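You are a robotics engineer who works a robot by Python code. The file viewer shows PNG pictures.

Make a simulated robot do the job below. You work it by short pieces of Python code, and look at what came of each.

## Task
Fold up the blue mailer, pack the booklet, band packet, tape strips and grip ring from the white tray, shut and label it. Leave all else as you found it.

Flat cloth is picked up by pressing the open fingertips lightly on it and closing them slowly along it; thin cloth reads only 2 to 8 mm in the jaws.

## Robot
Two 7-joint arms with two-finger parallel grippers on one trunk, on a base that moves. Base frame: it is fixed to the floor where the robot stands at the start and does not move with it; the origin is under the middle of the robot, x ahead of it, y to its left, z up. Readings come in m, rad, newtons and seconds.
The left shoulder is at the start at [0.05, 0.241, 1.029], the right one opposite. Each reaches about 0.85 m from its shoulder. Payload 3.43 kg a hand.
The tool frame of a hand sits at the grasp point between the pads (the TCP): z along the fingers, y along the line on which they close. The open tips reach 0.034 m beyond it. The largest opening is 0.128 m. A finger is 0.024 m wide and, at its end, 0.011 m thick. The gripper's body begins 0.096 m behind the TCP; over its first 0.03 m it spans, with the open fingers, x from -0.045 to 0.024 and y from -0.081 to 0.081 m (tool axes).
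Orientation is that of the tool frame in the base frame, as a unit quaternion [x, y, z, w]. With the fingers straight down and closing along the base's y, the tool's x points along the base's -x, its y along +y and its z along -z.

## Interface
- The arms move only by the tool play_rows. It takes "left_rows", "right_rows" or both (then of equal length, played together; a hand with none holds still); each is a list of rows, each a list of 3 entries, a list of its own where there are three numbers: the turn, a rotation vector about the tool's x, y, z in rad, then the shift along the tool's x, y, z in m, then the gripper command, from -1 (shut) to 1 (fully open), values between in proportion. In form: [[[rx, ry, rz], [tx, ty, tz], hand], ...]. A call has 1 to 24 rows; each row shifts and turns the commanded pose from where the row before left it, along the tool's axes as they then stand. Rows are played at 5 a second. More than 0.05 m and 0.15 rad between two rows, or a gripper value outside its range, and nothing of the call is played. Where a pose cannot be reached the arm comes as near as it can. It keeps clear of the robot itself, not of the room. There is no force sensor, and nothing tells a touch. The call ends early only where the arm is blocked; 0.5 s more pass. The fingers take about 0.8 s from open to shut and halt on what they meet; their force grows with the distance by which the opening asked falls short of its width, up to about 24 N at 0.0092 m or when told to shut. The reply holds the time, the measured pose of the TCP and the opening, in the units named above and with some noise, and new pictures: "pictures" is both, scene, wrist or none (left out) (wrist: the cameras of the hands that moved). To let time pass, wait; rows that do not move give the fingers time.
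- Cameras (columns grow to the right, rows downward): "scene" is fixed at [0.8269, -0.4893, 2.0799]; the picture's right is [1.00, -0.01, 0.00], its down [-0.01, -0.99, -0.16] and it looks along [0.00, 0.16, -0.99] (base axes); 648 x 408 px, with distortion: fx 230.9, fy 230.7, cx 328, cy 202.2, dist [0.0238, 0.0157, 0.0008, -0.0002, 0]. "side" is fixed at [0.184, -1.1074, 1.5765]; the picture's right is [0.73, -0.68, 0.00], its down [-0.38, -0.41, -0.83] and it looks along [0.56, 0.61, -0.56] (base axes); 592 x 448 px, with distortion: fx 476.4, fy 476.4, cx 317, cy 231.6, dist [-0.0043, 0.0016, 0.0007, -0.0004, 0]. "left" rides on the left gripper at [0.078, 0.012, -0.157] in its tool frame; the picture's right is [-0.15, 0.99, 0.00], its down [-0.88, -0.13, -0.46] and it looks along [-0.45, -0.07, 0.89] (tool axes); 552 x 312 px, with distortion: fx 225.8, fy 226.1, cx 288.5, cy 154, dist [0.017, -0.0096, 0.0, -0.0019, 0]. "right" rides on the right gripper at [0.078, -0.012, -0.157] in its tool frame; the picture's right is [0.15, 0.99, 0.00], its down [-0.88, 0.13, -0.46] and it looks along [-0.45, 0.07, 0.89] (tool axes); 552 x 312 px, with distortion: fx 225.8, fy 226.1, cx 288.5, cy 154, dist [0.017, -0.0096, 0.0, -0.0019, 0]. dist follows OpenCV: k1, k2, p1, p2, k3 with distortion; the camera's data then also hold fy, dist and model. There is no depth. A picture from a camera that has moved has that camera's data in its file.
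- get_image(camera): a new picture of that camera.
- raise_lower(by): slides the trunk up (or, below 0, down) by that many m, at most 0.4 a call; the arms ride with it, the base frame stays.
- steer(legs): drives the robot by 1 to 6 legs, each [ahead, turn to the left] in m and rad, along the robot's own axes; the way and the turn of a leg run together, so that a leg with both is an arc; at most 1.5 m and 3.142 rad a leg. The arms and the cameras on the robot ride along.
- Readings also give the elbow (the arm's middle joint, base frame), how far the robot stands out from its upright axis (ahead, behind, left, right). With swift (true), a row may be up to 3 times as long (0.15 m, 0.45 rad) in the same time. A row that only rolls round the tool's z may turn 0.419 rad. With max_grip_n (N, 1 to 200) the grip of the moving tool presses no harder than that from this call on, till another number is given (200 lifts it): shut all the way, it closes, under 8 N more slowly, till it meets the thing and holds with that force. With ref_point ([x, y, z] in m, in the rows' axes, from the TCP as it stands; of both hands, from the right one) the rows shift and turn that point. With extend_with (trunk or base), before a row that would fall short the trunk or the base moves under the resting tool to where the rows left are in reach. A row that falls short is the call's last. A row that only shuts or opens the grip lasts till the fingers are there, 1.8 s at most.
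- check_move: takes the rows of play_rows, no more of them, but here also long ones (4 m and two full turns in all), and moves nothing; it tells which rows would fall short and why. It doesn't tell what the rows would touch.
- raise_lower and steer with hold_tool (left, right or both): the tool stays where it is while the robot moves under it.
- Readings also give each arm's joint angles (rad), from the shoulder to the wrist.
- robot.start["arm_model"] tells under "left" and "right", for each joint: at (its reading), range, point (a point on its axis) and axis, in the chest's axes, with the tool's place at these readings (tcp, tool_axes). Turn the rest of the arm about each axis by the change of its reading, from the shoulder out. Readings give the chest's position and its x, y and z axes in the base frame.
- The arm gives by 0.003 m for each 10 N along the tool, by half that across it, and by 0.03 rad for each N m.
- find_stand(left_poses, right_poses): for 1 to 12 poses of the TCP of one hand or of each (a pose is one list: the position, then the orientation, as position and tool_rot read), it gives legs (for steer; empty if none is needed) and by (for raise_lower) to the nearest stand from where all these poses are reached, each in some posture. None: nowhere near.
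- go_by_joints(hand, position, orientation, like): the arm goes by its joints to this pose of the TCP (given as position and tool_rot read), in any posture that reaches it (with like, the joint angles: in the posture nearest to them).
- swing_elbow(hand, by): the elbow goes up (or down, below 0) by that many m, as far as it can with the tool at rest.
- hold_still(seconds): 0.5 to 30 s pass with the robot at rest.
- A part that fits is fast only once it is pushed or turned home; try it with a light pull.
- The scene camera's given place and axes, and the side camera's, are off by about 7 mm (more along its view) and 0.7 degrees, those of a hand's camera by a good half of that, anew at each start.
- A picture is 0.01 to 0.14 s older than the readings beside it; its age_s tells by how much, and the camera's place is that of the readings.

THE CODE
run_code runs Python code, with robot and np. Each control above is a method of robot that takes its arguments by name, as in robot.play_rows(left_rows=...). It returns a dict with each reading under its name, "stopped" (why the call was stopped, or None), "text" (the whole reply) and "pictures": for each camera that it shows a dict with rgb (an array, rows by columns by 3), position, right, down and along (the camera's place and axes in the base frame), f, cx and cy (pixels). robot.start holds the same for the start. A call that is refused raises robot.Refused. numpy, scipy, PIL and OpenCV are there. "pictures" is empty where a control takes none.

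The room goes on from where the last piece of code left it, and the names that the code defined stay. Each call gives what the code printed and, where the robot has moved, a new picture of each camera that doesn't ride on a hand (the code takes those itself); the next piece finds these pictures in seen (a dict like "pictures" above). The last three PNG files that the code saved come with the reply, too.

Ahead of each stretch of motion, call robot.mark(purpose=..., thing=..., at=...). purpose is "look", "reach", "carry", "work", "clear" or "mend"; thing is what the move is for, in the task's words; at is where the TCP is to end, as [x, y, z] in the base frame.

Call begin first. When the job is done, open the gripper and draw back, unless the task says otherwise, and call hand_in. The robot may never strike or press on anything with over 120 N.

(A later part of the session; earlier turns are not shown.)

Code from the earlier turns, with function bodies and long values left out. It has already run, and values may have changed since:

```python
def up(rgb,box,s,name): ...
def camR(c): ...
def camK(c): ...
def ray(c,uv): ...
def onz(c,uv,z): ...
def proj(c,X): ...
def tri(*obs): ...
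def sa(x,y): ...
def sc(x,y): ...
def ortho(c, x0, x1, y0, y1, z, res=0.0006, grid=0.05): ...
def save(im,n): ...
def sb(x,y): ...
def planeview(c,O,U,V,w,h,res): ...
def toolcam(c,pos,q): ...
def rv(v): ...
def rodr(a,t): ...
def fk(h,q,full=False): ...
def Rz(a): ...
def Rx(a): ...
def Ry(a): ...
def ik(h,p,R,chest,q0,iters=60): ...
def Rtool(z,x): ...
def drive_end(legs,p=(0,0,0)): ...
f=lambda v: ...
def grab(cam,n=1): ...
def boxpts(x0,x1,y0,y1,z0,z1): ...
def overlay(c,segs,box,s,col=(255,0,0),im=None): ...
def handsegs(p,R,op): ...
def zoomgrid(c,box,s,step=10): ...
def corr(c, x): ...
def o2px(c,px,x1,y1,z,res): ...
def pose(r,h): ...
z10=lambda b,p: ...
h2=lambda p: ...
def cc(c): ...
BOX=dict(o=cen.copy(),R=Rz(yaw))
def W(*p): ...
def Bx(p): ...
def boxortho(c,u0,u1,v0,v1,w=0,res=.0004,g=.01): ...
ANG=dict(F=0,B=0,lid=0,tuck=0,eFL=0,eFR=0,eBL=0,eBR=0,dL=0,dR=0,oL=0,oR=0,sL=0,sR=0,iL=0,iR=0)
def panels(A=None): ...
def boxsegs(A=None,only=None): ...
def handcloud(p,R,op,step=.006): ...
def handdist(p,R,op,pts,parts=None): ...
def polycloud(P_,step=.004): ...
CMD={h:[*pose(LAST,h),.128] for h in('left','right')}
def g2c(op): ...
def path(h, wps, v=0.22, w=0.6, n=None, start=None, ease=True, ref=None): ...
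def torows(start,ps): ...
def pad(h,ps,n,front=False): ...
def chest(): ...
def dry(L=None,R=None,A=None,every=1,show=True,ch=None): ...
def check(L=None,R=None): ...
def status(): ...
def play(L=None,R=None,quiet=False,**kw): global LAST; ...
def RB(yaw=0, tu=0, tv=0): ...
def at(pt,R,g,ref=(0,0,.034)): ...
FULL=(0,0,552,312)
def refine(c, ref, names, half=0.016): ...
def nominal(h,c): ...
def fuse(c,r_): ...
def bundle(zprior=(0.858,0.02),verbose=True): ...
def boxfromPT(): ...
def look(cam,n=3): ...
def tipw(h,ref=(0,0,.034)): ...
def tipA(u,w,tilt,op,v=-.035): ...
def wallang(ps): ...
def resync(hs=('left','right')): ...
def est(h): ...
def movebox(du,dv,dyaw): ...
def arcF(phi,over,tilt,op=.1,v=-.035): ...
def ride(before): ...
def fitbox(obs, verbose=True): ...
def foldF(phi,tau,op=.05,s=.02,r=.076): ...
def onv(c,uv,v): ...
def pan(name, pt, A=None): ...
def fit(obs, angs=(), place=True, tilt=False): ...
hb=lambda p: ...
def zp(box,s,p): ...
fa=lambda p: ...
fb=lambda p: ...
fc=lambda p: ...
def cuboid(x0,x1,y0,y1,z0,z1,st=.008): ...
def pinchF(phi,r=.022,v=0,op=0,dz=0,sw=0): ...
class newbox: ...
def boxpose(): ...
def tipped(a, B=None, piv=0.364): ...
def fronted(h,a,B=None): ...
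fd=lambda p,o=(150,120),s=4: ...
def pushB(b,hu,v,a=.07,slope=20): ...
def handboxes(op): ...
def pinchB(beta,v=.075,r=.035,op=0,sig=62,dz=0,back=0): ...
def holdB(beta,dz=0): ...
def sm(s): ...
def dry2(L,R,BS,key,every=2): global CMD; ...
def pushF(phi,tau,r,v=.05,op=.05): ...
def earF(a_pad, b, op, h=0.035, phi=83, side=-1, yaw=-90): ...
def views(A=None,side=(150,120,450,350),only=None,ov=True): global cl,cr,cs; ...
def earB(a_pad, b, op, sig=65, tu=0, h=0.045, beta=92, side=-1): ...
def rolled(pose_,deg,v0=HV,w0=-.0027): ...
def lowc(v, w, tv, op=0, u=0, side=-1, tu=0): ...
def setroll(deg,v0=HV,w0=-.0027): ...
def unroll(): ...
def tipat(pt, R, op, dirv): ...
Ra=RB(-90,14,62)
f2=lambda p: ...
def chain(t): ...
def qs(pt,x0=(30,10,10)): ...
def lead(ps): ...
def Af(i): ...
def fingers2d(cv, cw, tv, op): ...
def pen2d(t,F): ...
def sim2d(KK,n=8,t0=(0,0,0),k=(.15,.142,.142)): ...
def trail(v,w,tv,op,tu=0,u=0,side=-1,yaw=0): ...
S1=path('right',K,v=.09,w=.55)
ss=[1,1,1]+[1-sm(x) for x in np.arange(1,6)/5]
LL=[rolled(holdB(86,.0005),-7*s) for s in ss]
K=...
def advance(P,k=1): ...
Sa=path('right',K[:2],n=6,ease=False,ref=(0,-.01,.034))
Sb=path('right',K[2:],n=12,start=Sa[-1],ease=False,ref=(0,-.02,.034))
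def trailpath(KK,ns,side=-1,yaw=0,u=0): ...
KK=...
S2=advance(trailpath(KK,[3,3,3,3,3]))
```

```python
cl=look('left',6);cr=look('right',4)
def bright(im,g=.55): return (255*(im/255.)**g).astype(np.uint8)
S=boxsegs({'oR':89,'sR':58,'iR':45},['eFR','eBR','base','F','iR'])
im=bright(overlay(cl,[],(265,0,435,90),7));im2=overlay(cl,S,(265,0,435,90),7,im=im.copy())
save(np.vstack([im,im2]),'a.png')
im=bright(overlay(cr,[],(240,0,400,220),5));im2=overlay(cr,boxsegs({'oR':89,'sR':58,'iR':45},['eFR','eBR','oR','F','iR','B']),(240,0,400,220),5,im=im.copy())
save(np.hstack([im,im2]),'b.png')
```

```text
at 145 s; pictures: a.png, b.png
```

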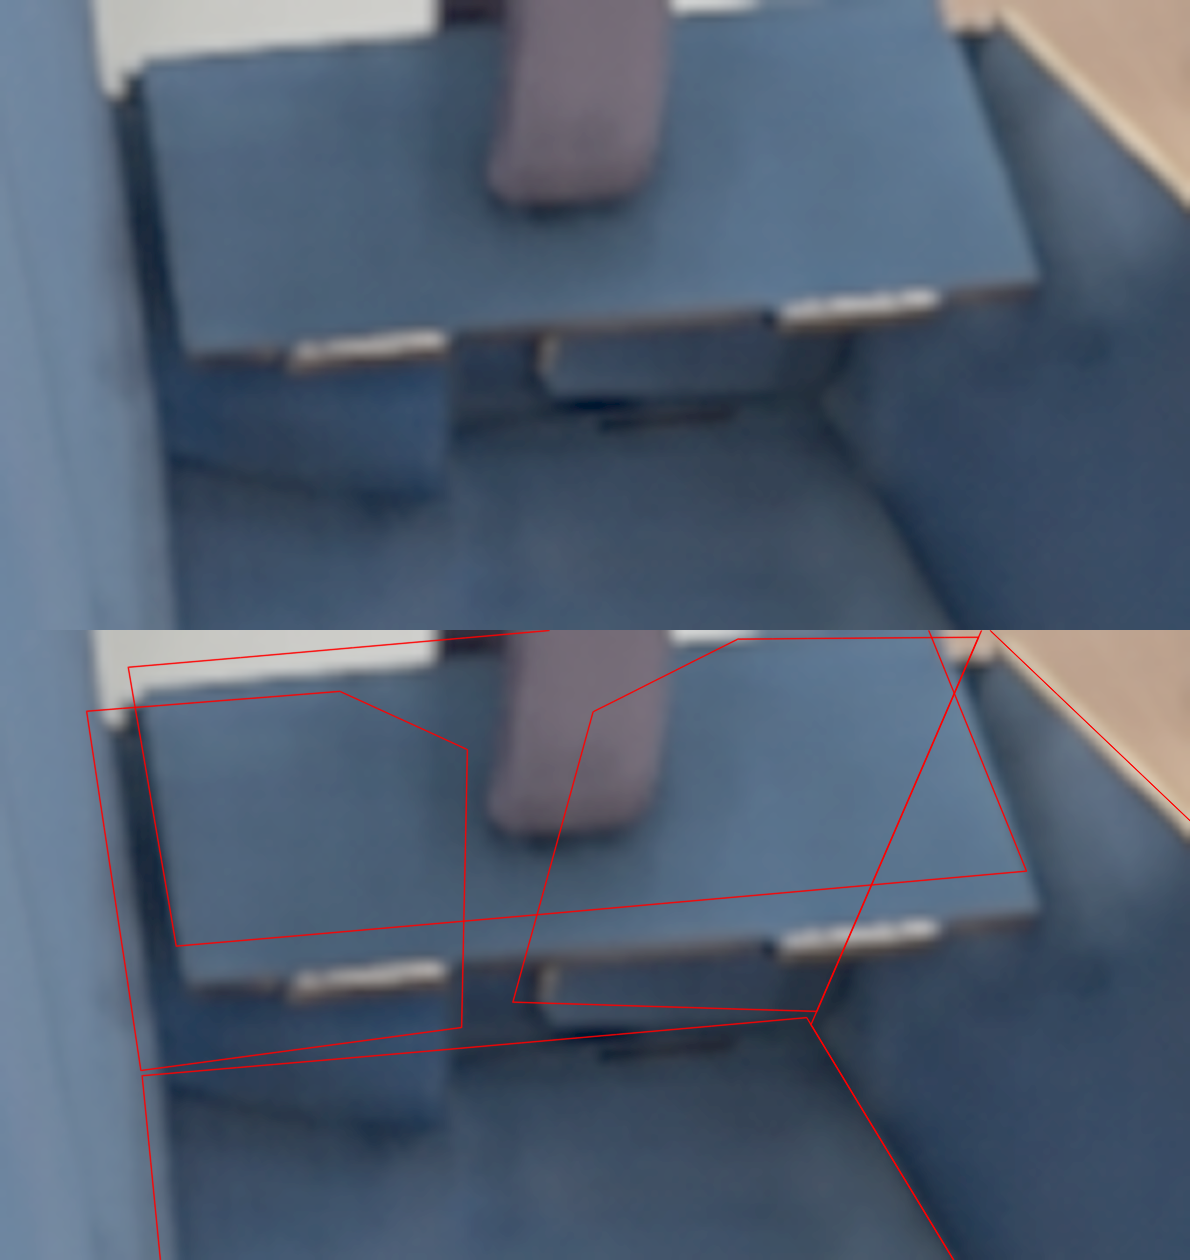

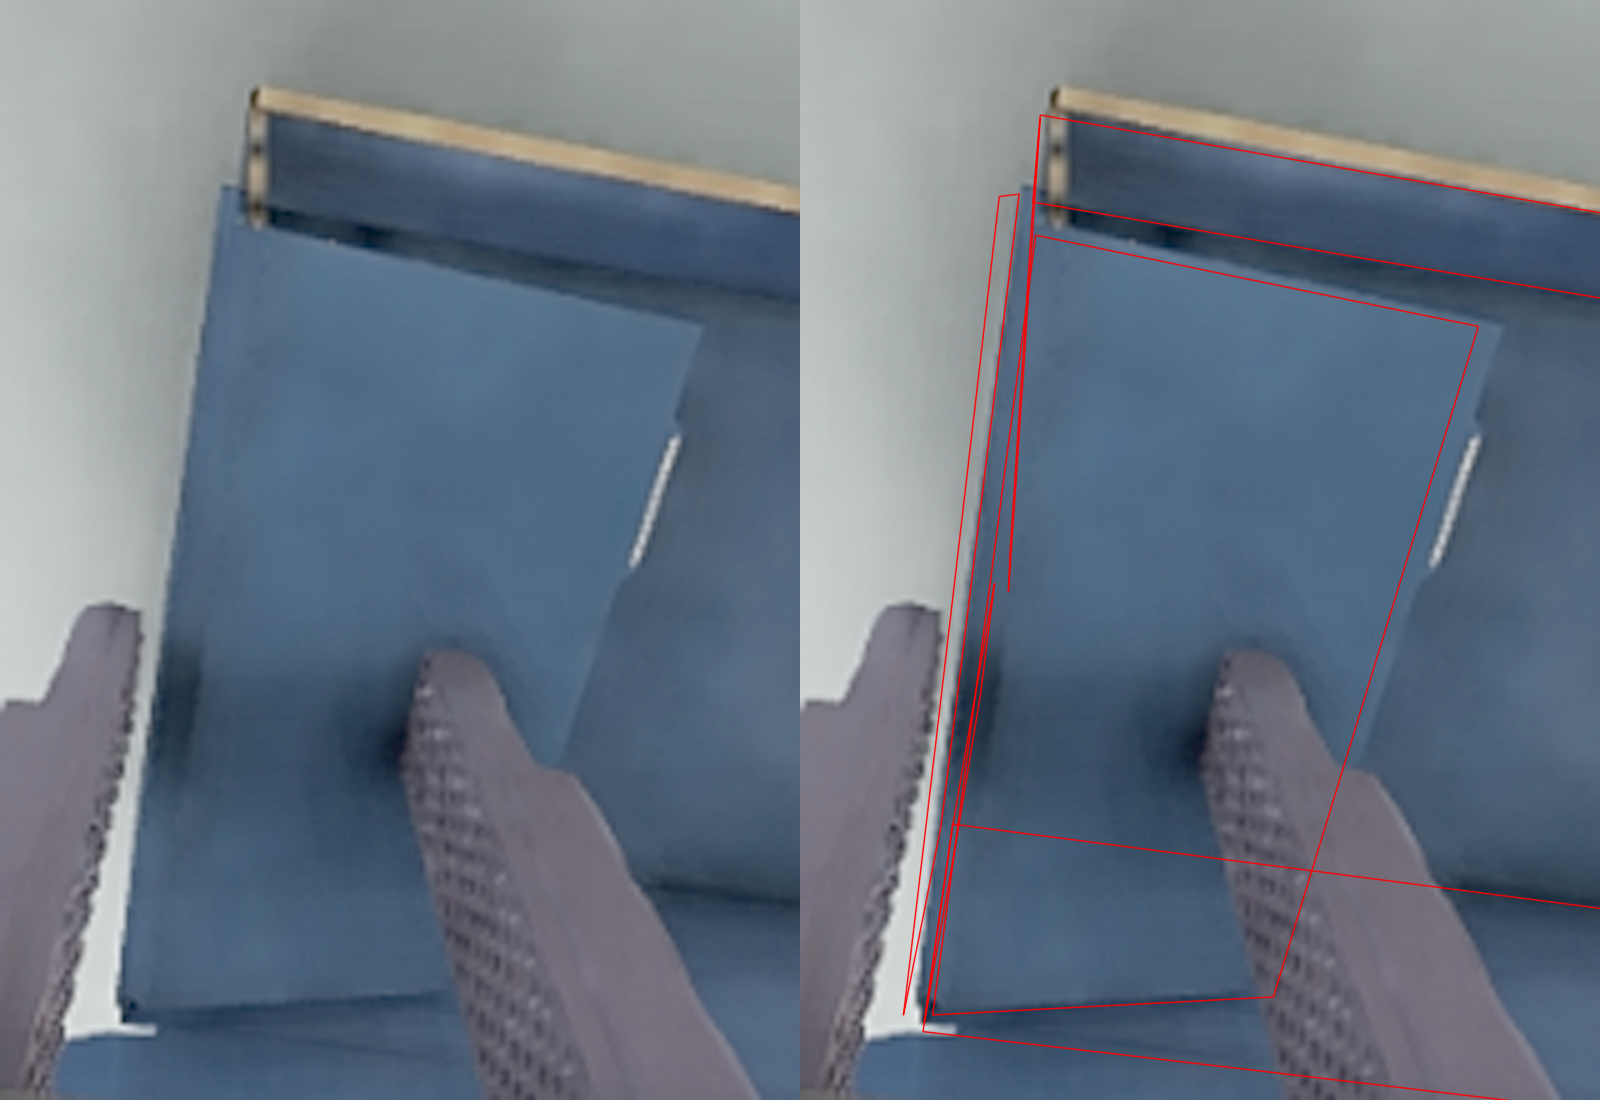

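```python
KK=[(-.1203,.064,0,.05,0),(-.1218,.067,12,.05,0),(-.1222,.067,28,.044,1)]
S=trailpath(KK,[3,3])
LL=[CMD['left']]*2+[holdB(86+4*s,.0005) for s in(.25,.55,.85,1)]
robot.mark(purpose='mend',thing='blue mailer, free the back right ear under the inner wall',at=list(S[-1][0]))
play(L=LL,R=S);ANG['B']=90
def zoomL(A,box=(265,0,435,90),s=7,only=['eFR','eBR','base','F','iR','oR']):
    global cl
    cl=look('left',5);im=bright(overlay(cl,[],box,s));return np.vstack([im,overlay(cl,boxsegs(A,only),box,s,im=im.copy())])
A={'oR':88,'sR':42,'iR':38,'F':80}
save(zoomL(A),'a.png')
cr=look('right',3);save(overlay(cr,boxsegs(A),FULL,2,im=bright(overlay(cr,[],FULL,2),.7)),'b.png')
```

```text
t 147.2
  left uvw [ 74.2364 105.0295  54.2   ] err(box,mm) [ 0.2 -0.8  0.6] rot [-0.002  0.006  0.001] open 0.0029
  right uvw [  -0.3236 -120.7312  107.4   ] err(box,mm) [ 0.3 -2.   0.1] rot [0.004 0.006 0.001] open 0.0592
at 147 s; pictures: scene, side, a.png, b.png
```

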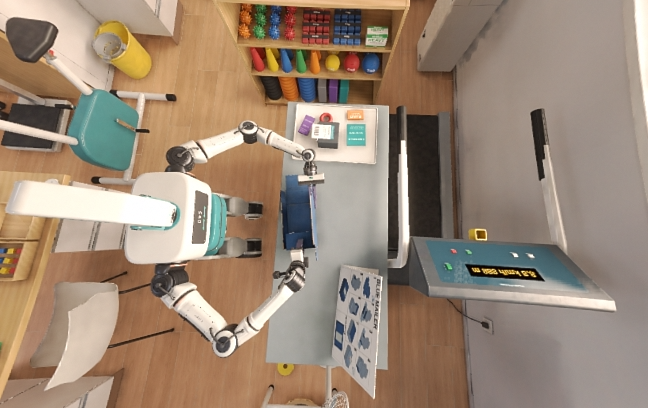

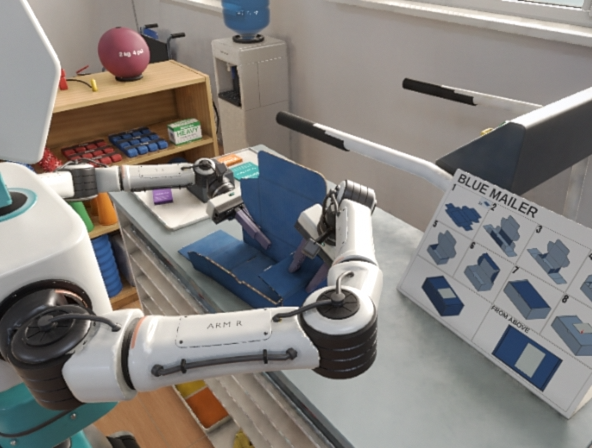

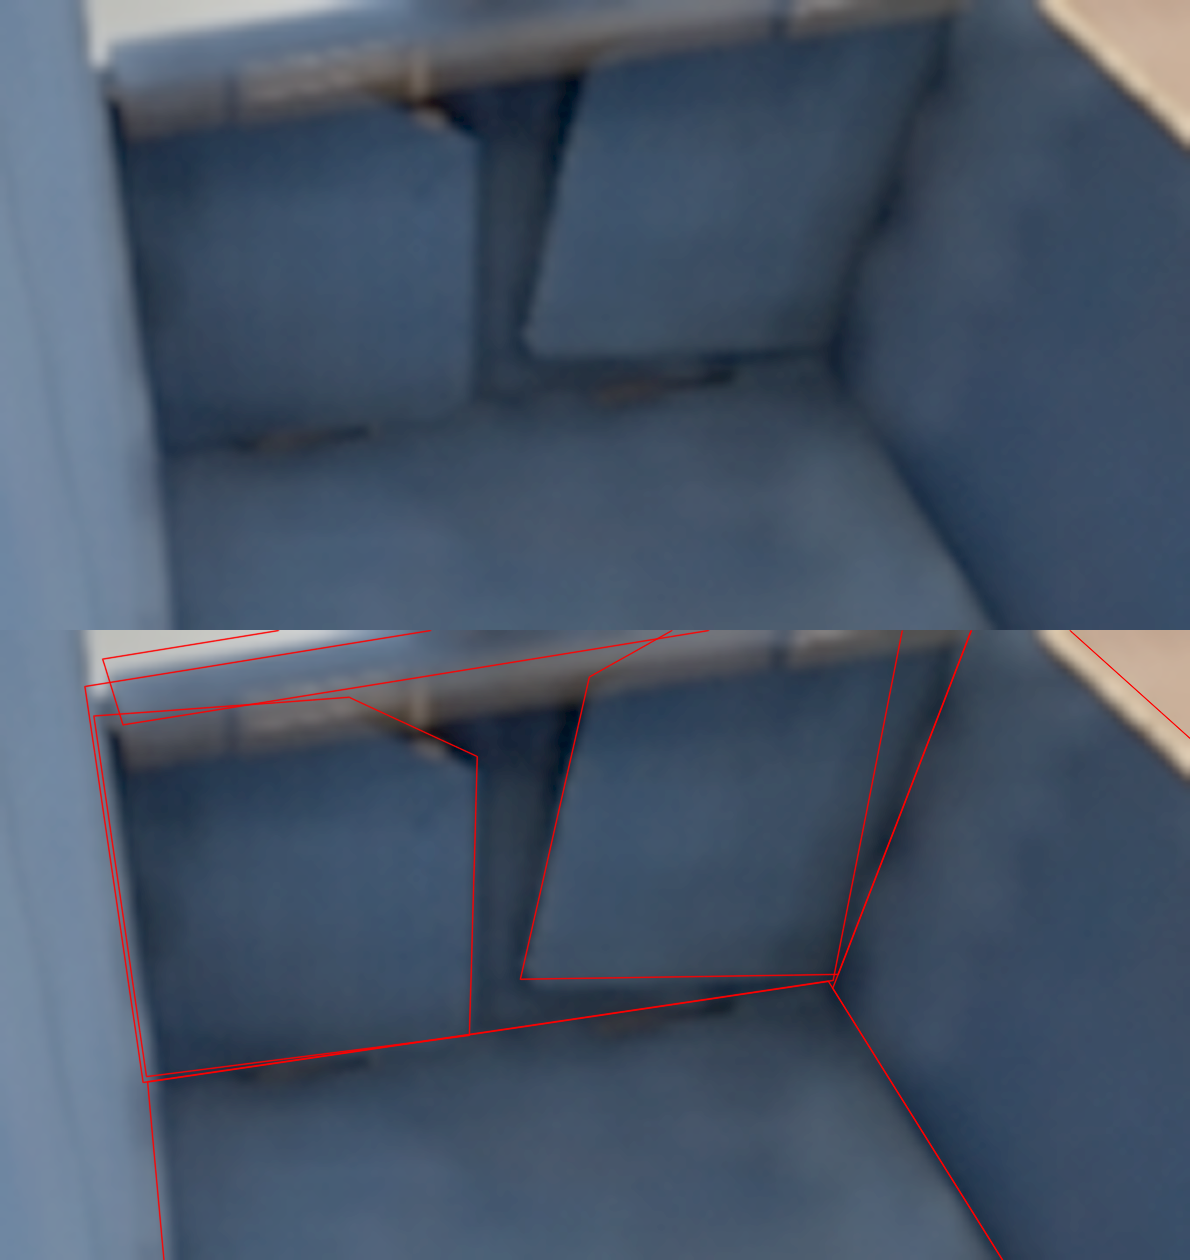

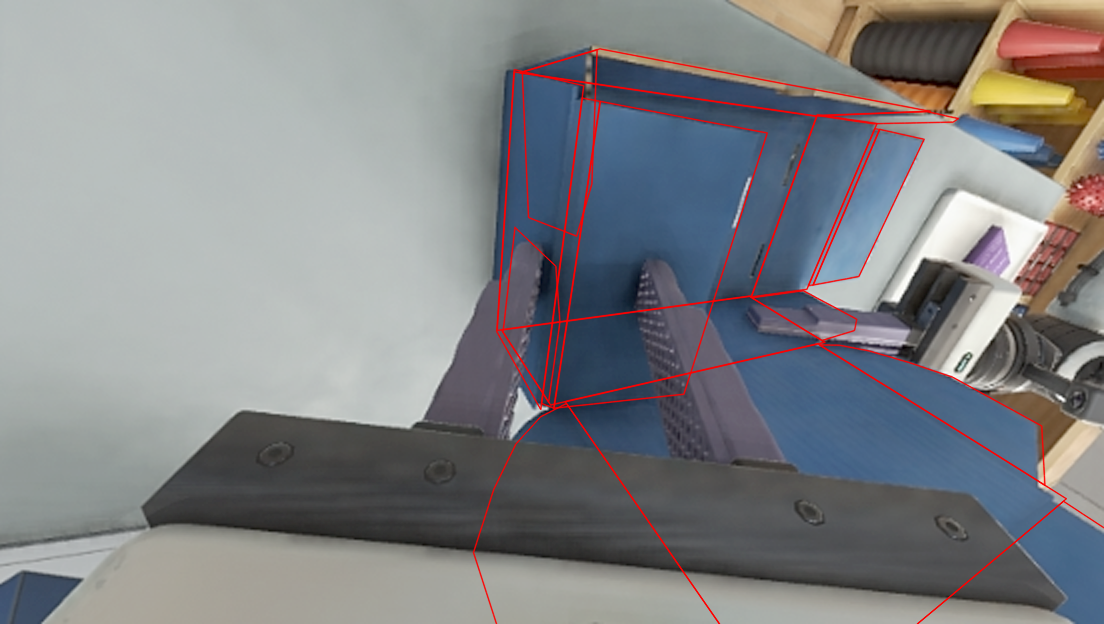

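```python
KK=[(-.1222,.067,28,.044,1),(-.1218,.067,13,.044,0),(-.1214,.063,0,.044,0)]
S=trailpath(KK,[3,4])
robot.mark(purpose='work',thing='blue mailer, roll right inner wall down',at=list(S[-1][0]))
play(R=S)
A={'oR':89,'sR':60,'iR':56,'F':80}
save(zoomL(A),'a.png')
cr=look('right',3);save(overlay(cr,boxsegs(A),FULL,2,im=bright(overlay(cr,[],FULL,2),.7)),'b.png')
```

```text
t 149.2
  left uvw [ 74.2451 105.1292  54.1   ] err(box,mm) [ 0.2 -0.7  0.5] rot [-0.003  0.005  0.002] open 0.0029
  right uvw [   0.0335 -100.5857   98.2   ] err(box,mm) [ 0.  -1.2  1.2] rot [ 0.004  0.004 -0.003] open 0.0445
at 149 s; pictures: scene, side, a.png, b.png
```

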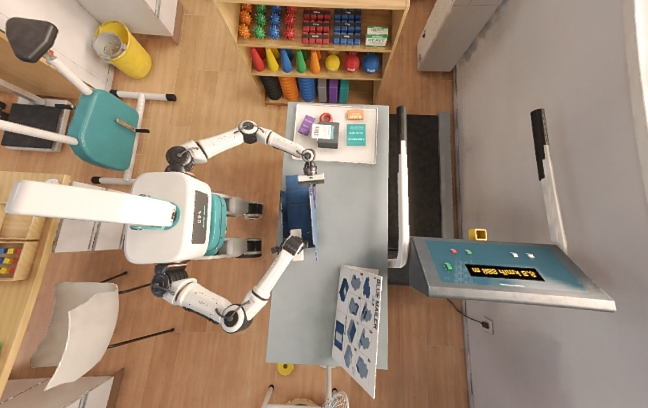

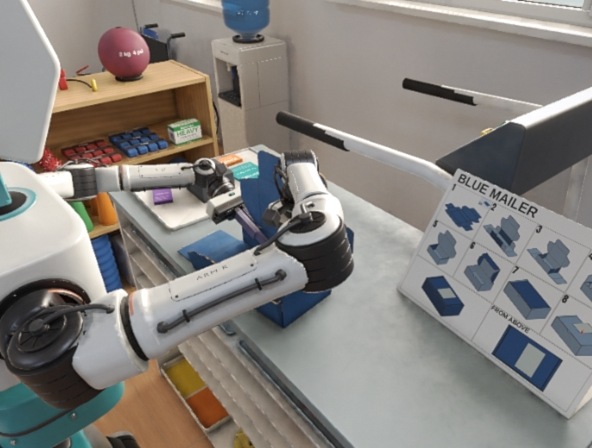

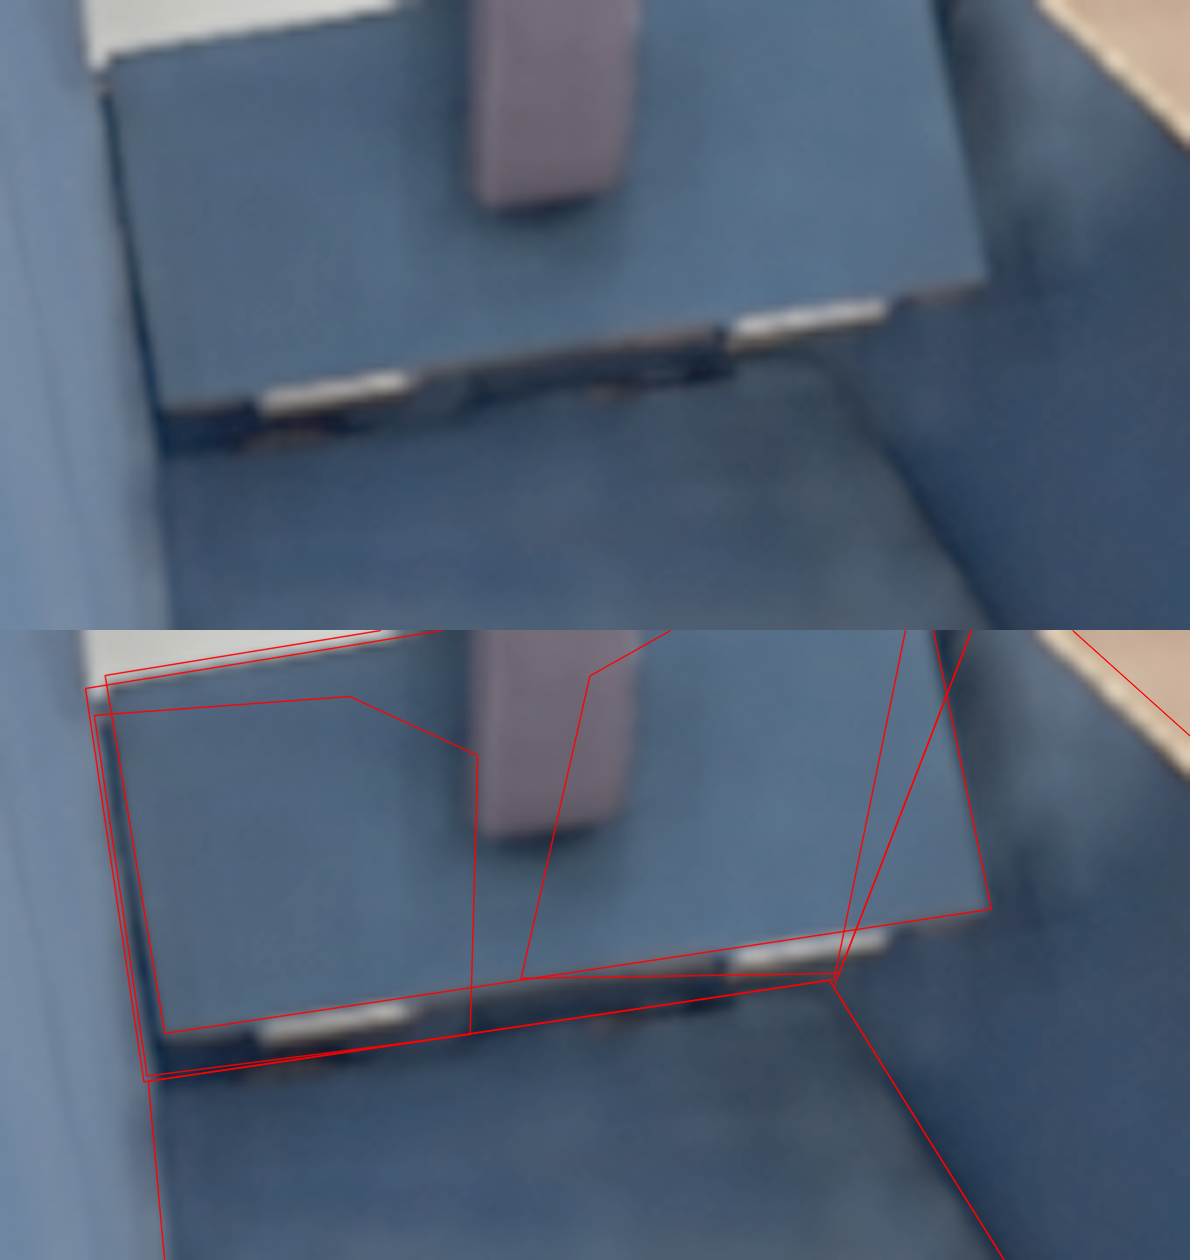

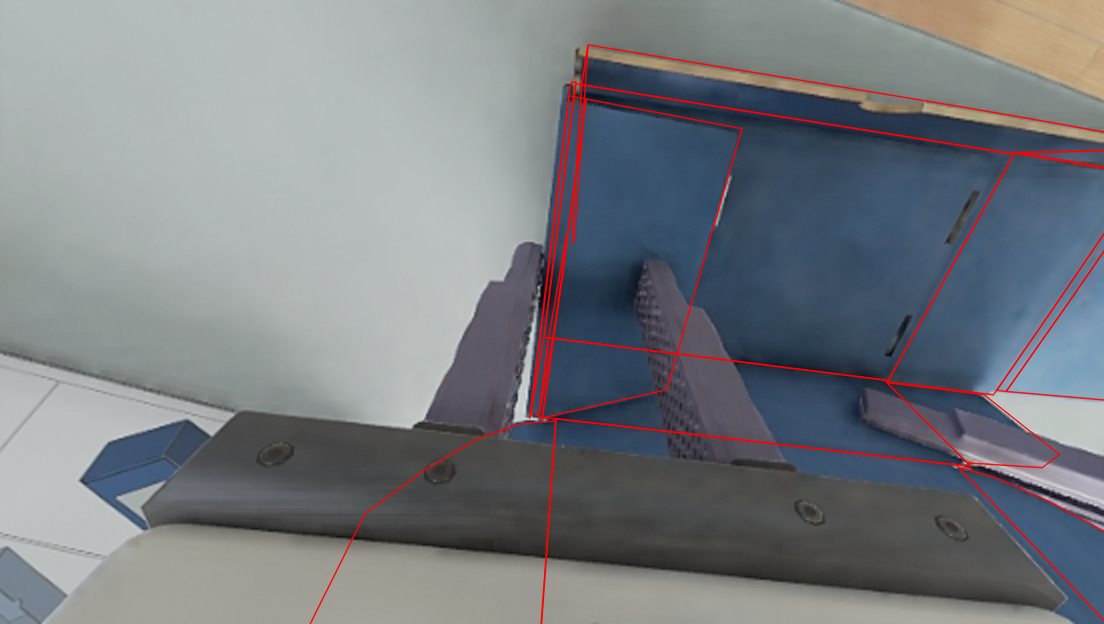

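```python
KK=[(-.1214,.063,0,.044,0),(-.1207,.036,0,.040,0),(-.1200,.028,0,.026,0),(-.1194,.028,0,.0085,0)]
S=trailpath(KK,[5,3,4]);S=advance(S)+[S[-1]]
robot.mark(purpose='work',thing='blue mailer, press right inner wall out against the ears',at=list(S[-1][0]))
r=play(R=S);print(r['text'])
A={'oR':90,'sR':90,'iR':90,'F':82}
save(zoomL(A),'a.png')
cr=look('right',3);save(overlay(cr,boxsegs(A),FULL,2,im=bright(overlay(cr,[],FULL,2),.7)),'b.png')
```

```text
t 152.7
  left uvw [ 74.1966 103.4269  54.4   ] err(box,mm) [ 0.2 -2.4  0.8] rot [-0.001  0.006  0.004] open 0.0029
  right uvw [   0.8667 -114.0094   66.    ] err(box,mm) [0.9 1.1 4. ] rot [ 0.014 -0.003  0.007] open 0.0189
time: 152.7
left_position: [0.7399, -0.3005, 0.9167]
left_tool_rot: [0.624, -0.567, 0.395, 0.364]
left_opening: 0.0029
left_joint angles: [1.103, 0.646, -1.204, 1.133, -0.81, 1.082, -1.429]
left_elbow: [0.4391, 0.0133, 1.0508]
right_position: [0.6858, -0.5235, 0.9283]
right_tool_rot: [-0.047, 0.999, 0.007, 0.002]
right_opening: 0.0189
right_joint angles: [1.756, 0.478, -1.838, 1.477, -1.381, 1.398, -2.248]
right_elbow: [0.5064, -0.7632, 1.2069]
right joints allow a turn about the tool's z of: [5.411, -0.698]
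trunk travel left (down, up): [-0.33, 0.071]
robot x, y, heading: [0.1675, -0.4052, 0.024]
stands out: [0.636, 0.28, 0.481, 0.436]
chest position: [0.1661, -0.4042, 1.1608]
chest axes: [[0.9997, 0.0248, 0.0009], [-0.0248, 0.9997, -0.0003], [-0.0009, 0.0003, 1.0]]
at 154 s; pictures: scene, side, a.png, b.png
```

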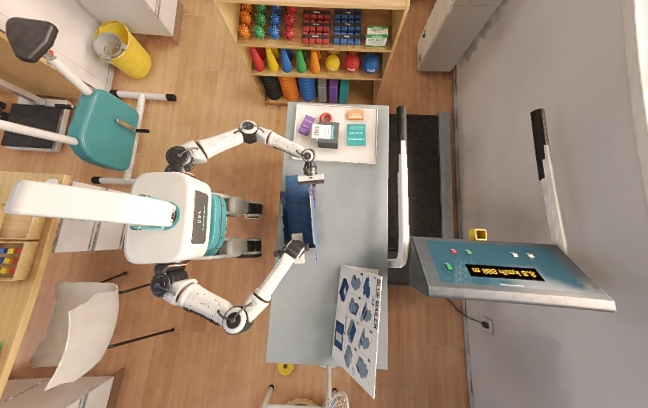

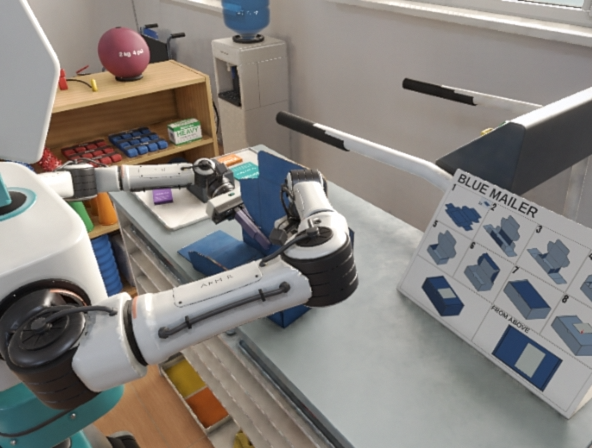

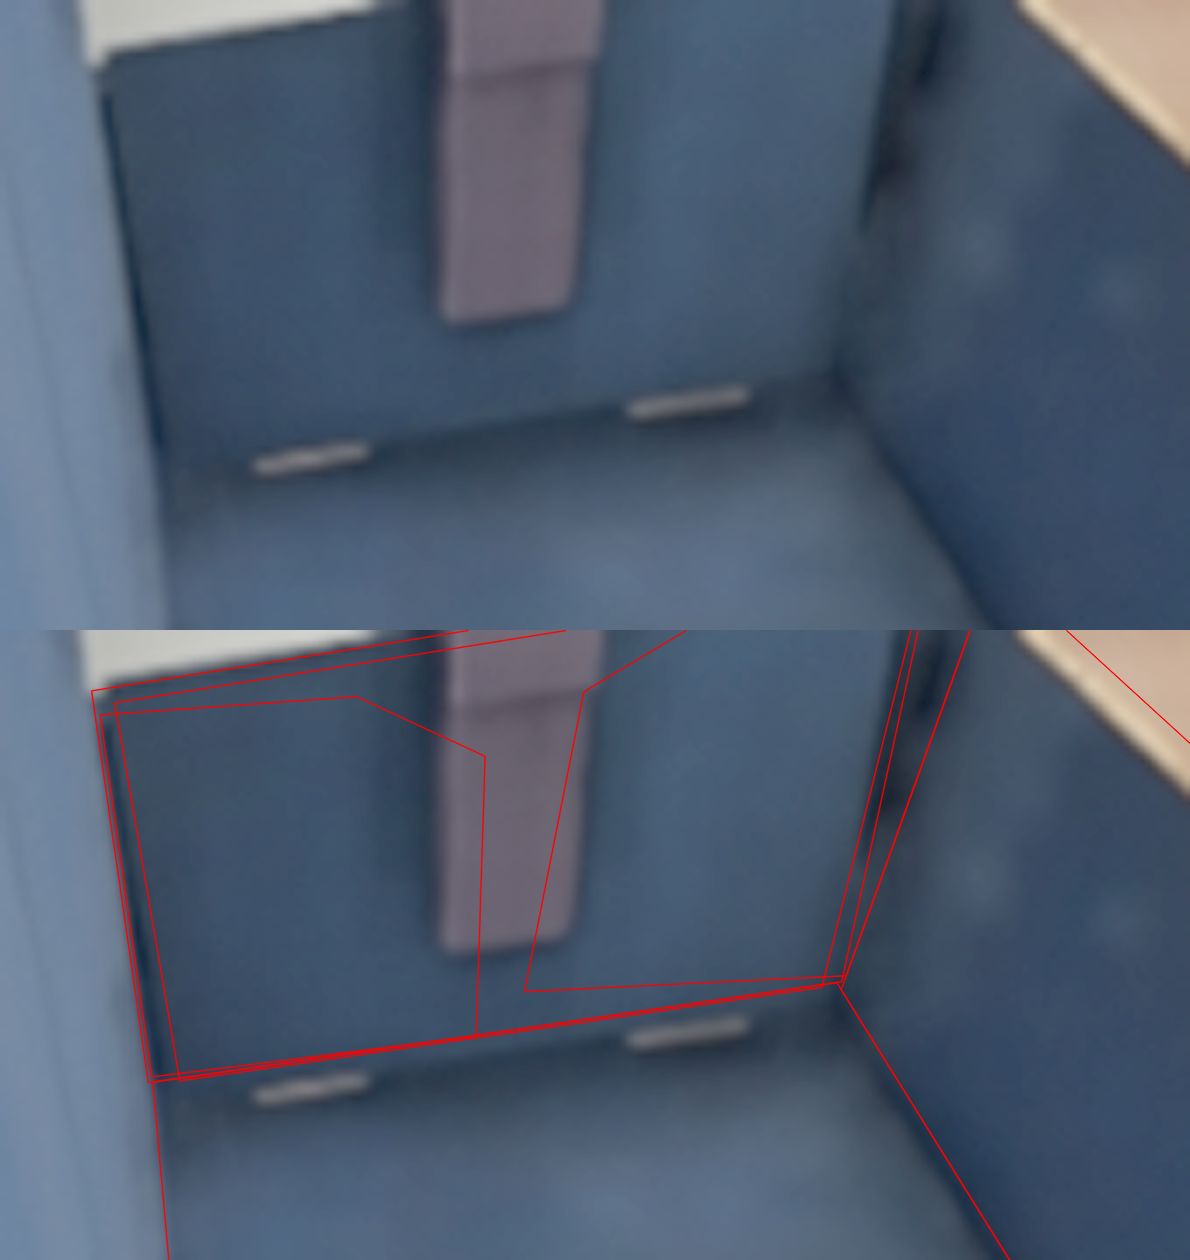

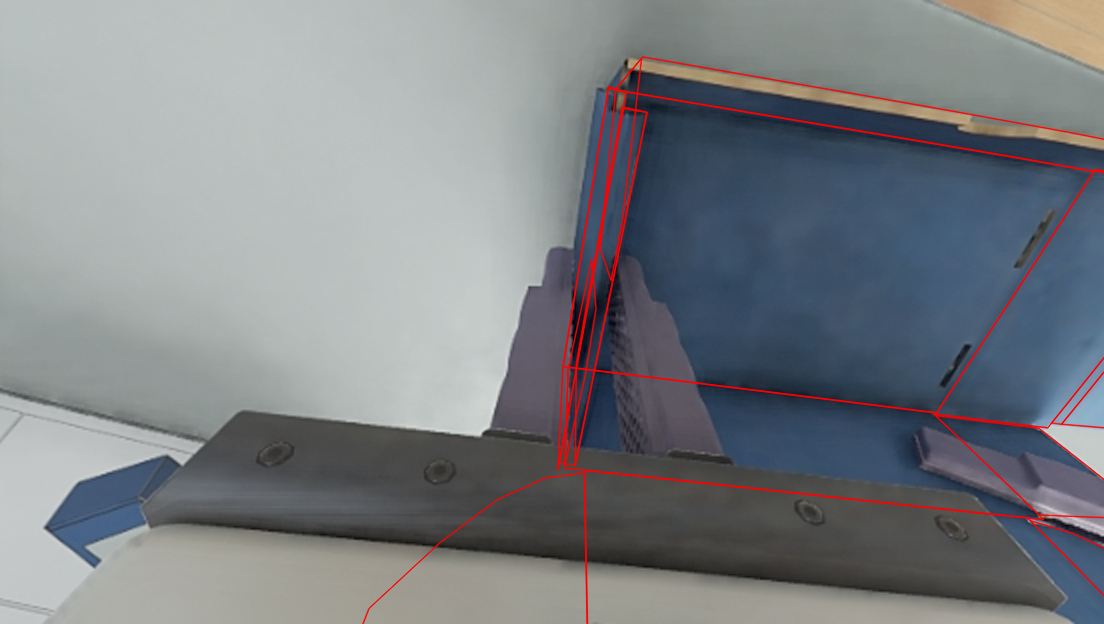

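```python
def dw(v,w,op=0,u=0,tu=0,tv=0,yaw=0): return at((u,v,w),RB(yaw,tu,tv),op)
S=[dw(-.1150,.030),dw(-.1150,.032),dw(-.1150,.034),dw(-.1150,.034)]
r=play(R=S);print([l for l in r['text'].split('\n') if ':' not in l or 'click' in l])
save(zoomL(A),'a.png')
cr=look('right',3);save(overlay(cr,boxsegs(A),FULL,2,im=bright(overlay(cr,[],FULL,2),.7)),'b.png')
```

```text
t 154.9
  left uvw [ 75.4667 105.3234  54.9   ] err(box,mm) [ 1.5 -0.5  1.3] rot [-0.01   0.008 -0.002] open 0.0029
  right uvw [   0.3027 -115.8673   67.    ] err(box,mm) [ 0.3 -0.9 -1. ] rot [-0.008  0.002  0.001] open 0.0085
[]
at 155 s; pictures: scene, side, a.png, b.png
```

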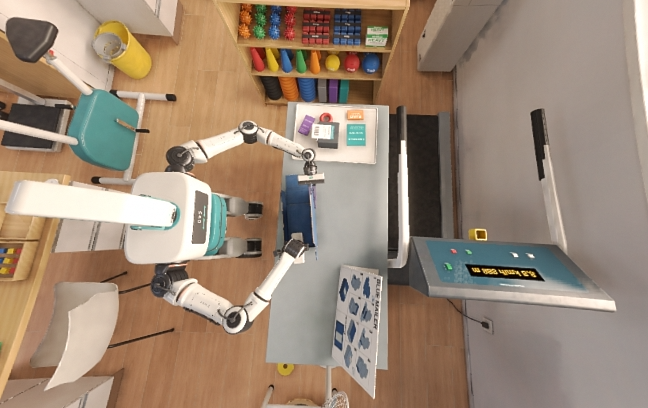

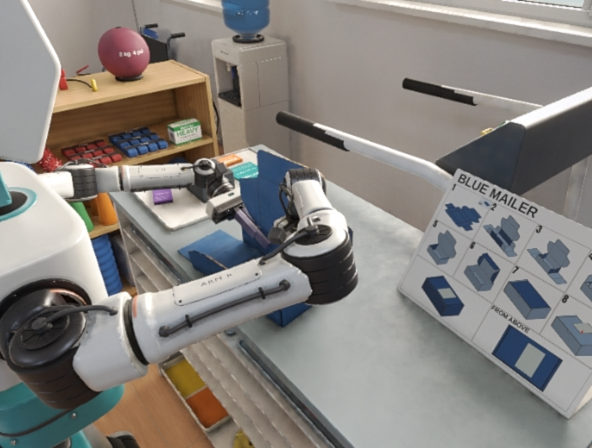

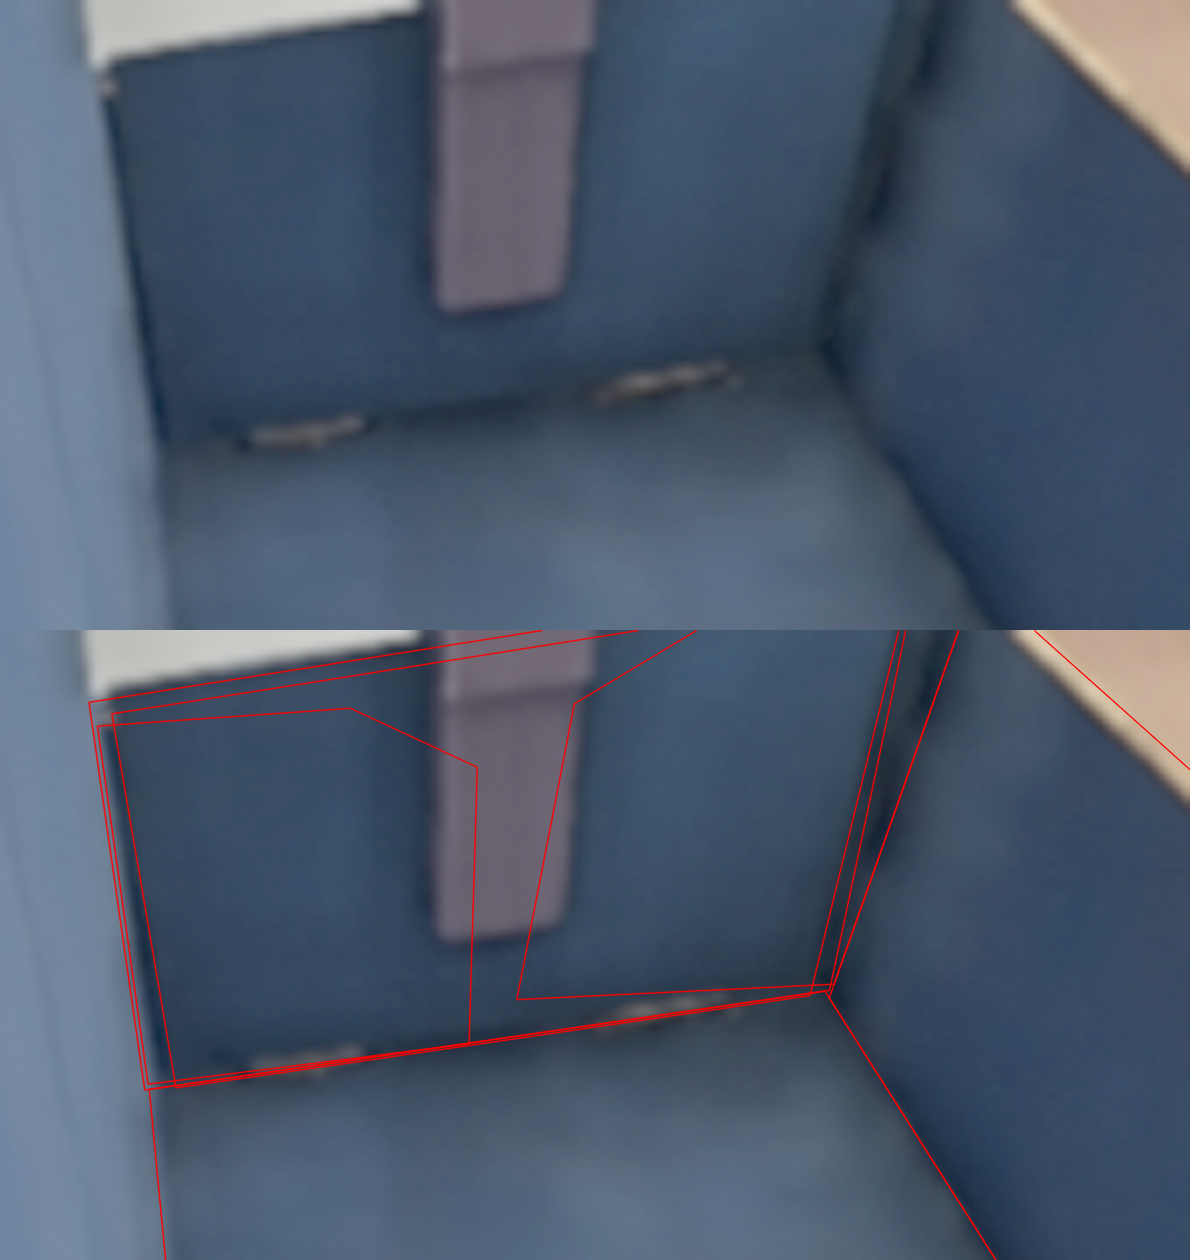

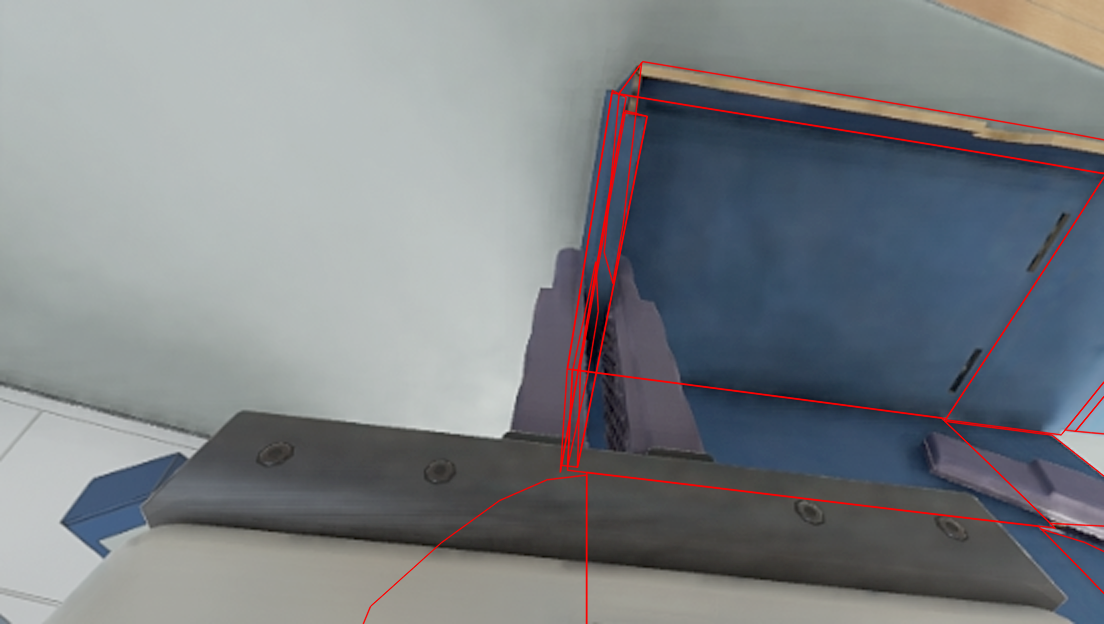

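```python
S=[dw(-.1152,.031),dw(-.1152,.0285),dw(-.1152,.027),dw(-.1152,.027)]
robot.mark(purpose='work',thing='blue mailer, press right wall top down to seat its tabs',at=list(S[-1][0]))
r=play(R=S)
box=(295,40,385,75)
cl=look('left',6);im1=bright(overlay(cl,[],box,13))
S=[dw(-.1145,.028,.020),dw(-.1135,.030,.020),dw(-.1135,.030,.020),dw(-.1135,.030,.020)]
r=play(R=S);print(r['text'][:200])
cl=look('left',6);im2=bright(overlay(cl,[],box,13))
save(np.vstack([im1,im2]),'a.png')
cr=look('right',3);save(np.vstack([bright(overlay(cr,[],FULL,2),.7),overlay(cr,boxsegs(A),FULL,2,im=bright(overlay(cr,[],FULL,2),.7))]),'b.png')
```

```text
t 155.8
  left uvw [ 75.3322 104.9337  54.8   ] err(box,mm) [ 1.3 -0.9  1.2] rot [0.001 0.007 0.002] open 0.0029
  right uvw [   0.0511 -116.4476   63.5   ] err(box,mm) [ 0.1 -1.2  2.5] rot [-0.004 -0.     0.001] open 0.0084
t 156.7
  left uvw [ 74.7731 104.2799  56.1   ] err(box,mm) [ 0.8 -1.5  2.5] rot [0.    0.008 0.002] open 0.0029
  right uvw [  -0.1818 -114.5199   61.6   ] err(box,mm) [-0.2 -1.  -2.4] rot [0.008 0.    0.001] open 0.0206
time: 156.7
left_position: [0.7404, -0.2996, 0.9184]
left_tool_rot: [0.624, -0.568, 0.394, 0.365]
left_opening: 0.0029
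left_joint angles: [1.105, 0.644, -1.203, 1.127, -0.81, 1.087, -1.431]
left_elbow
at 157 s; pictures: scene, side, a.png, b.png
```

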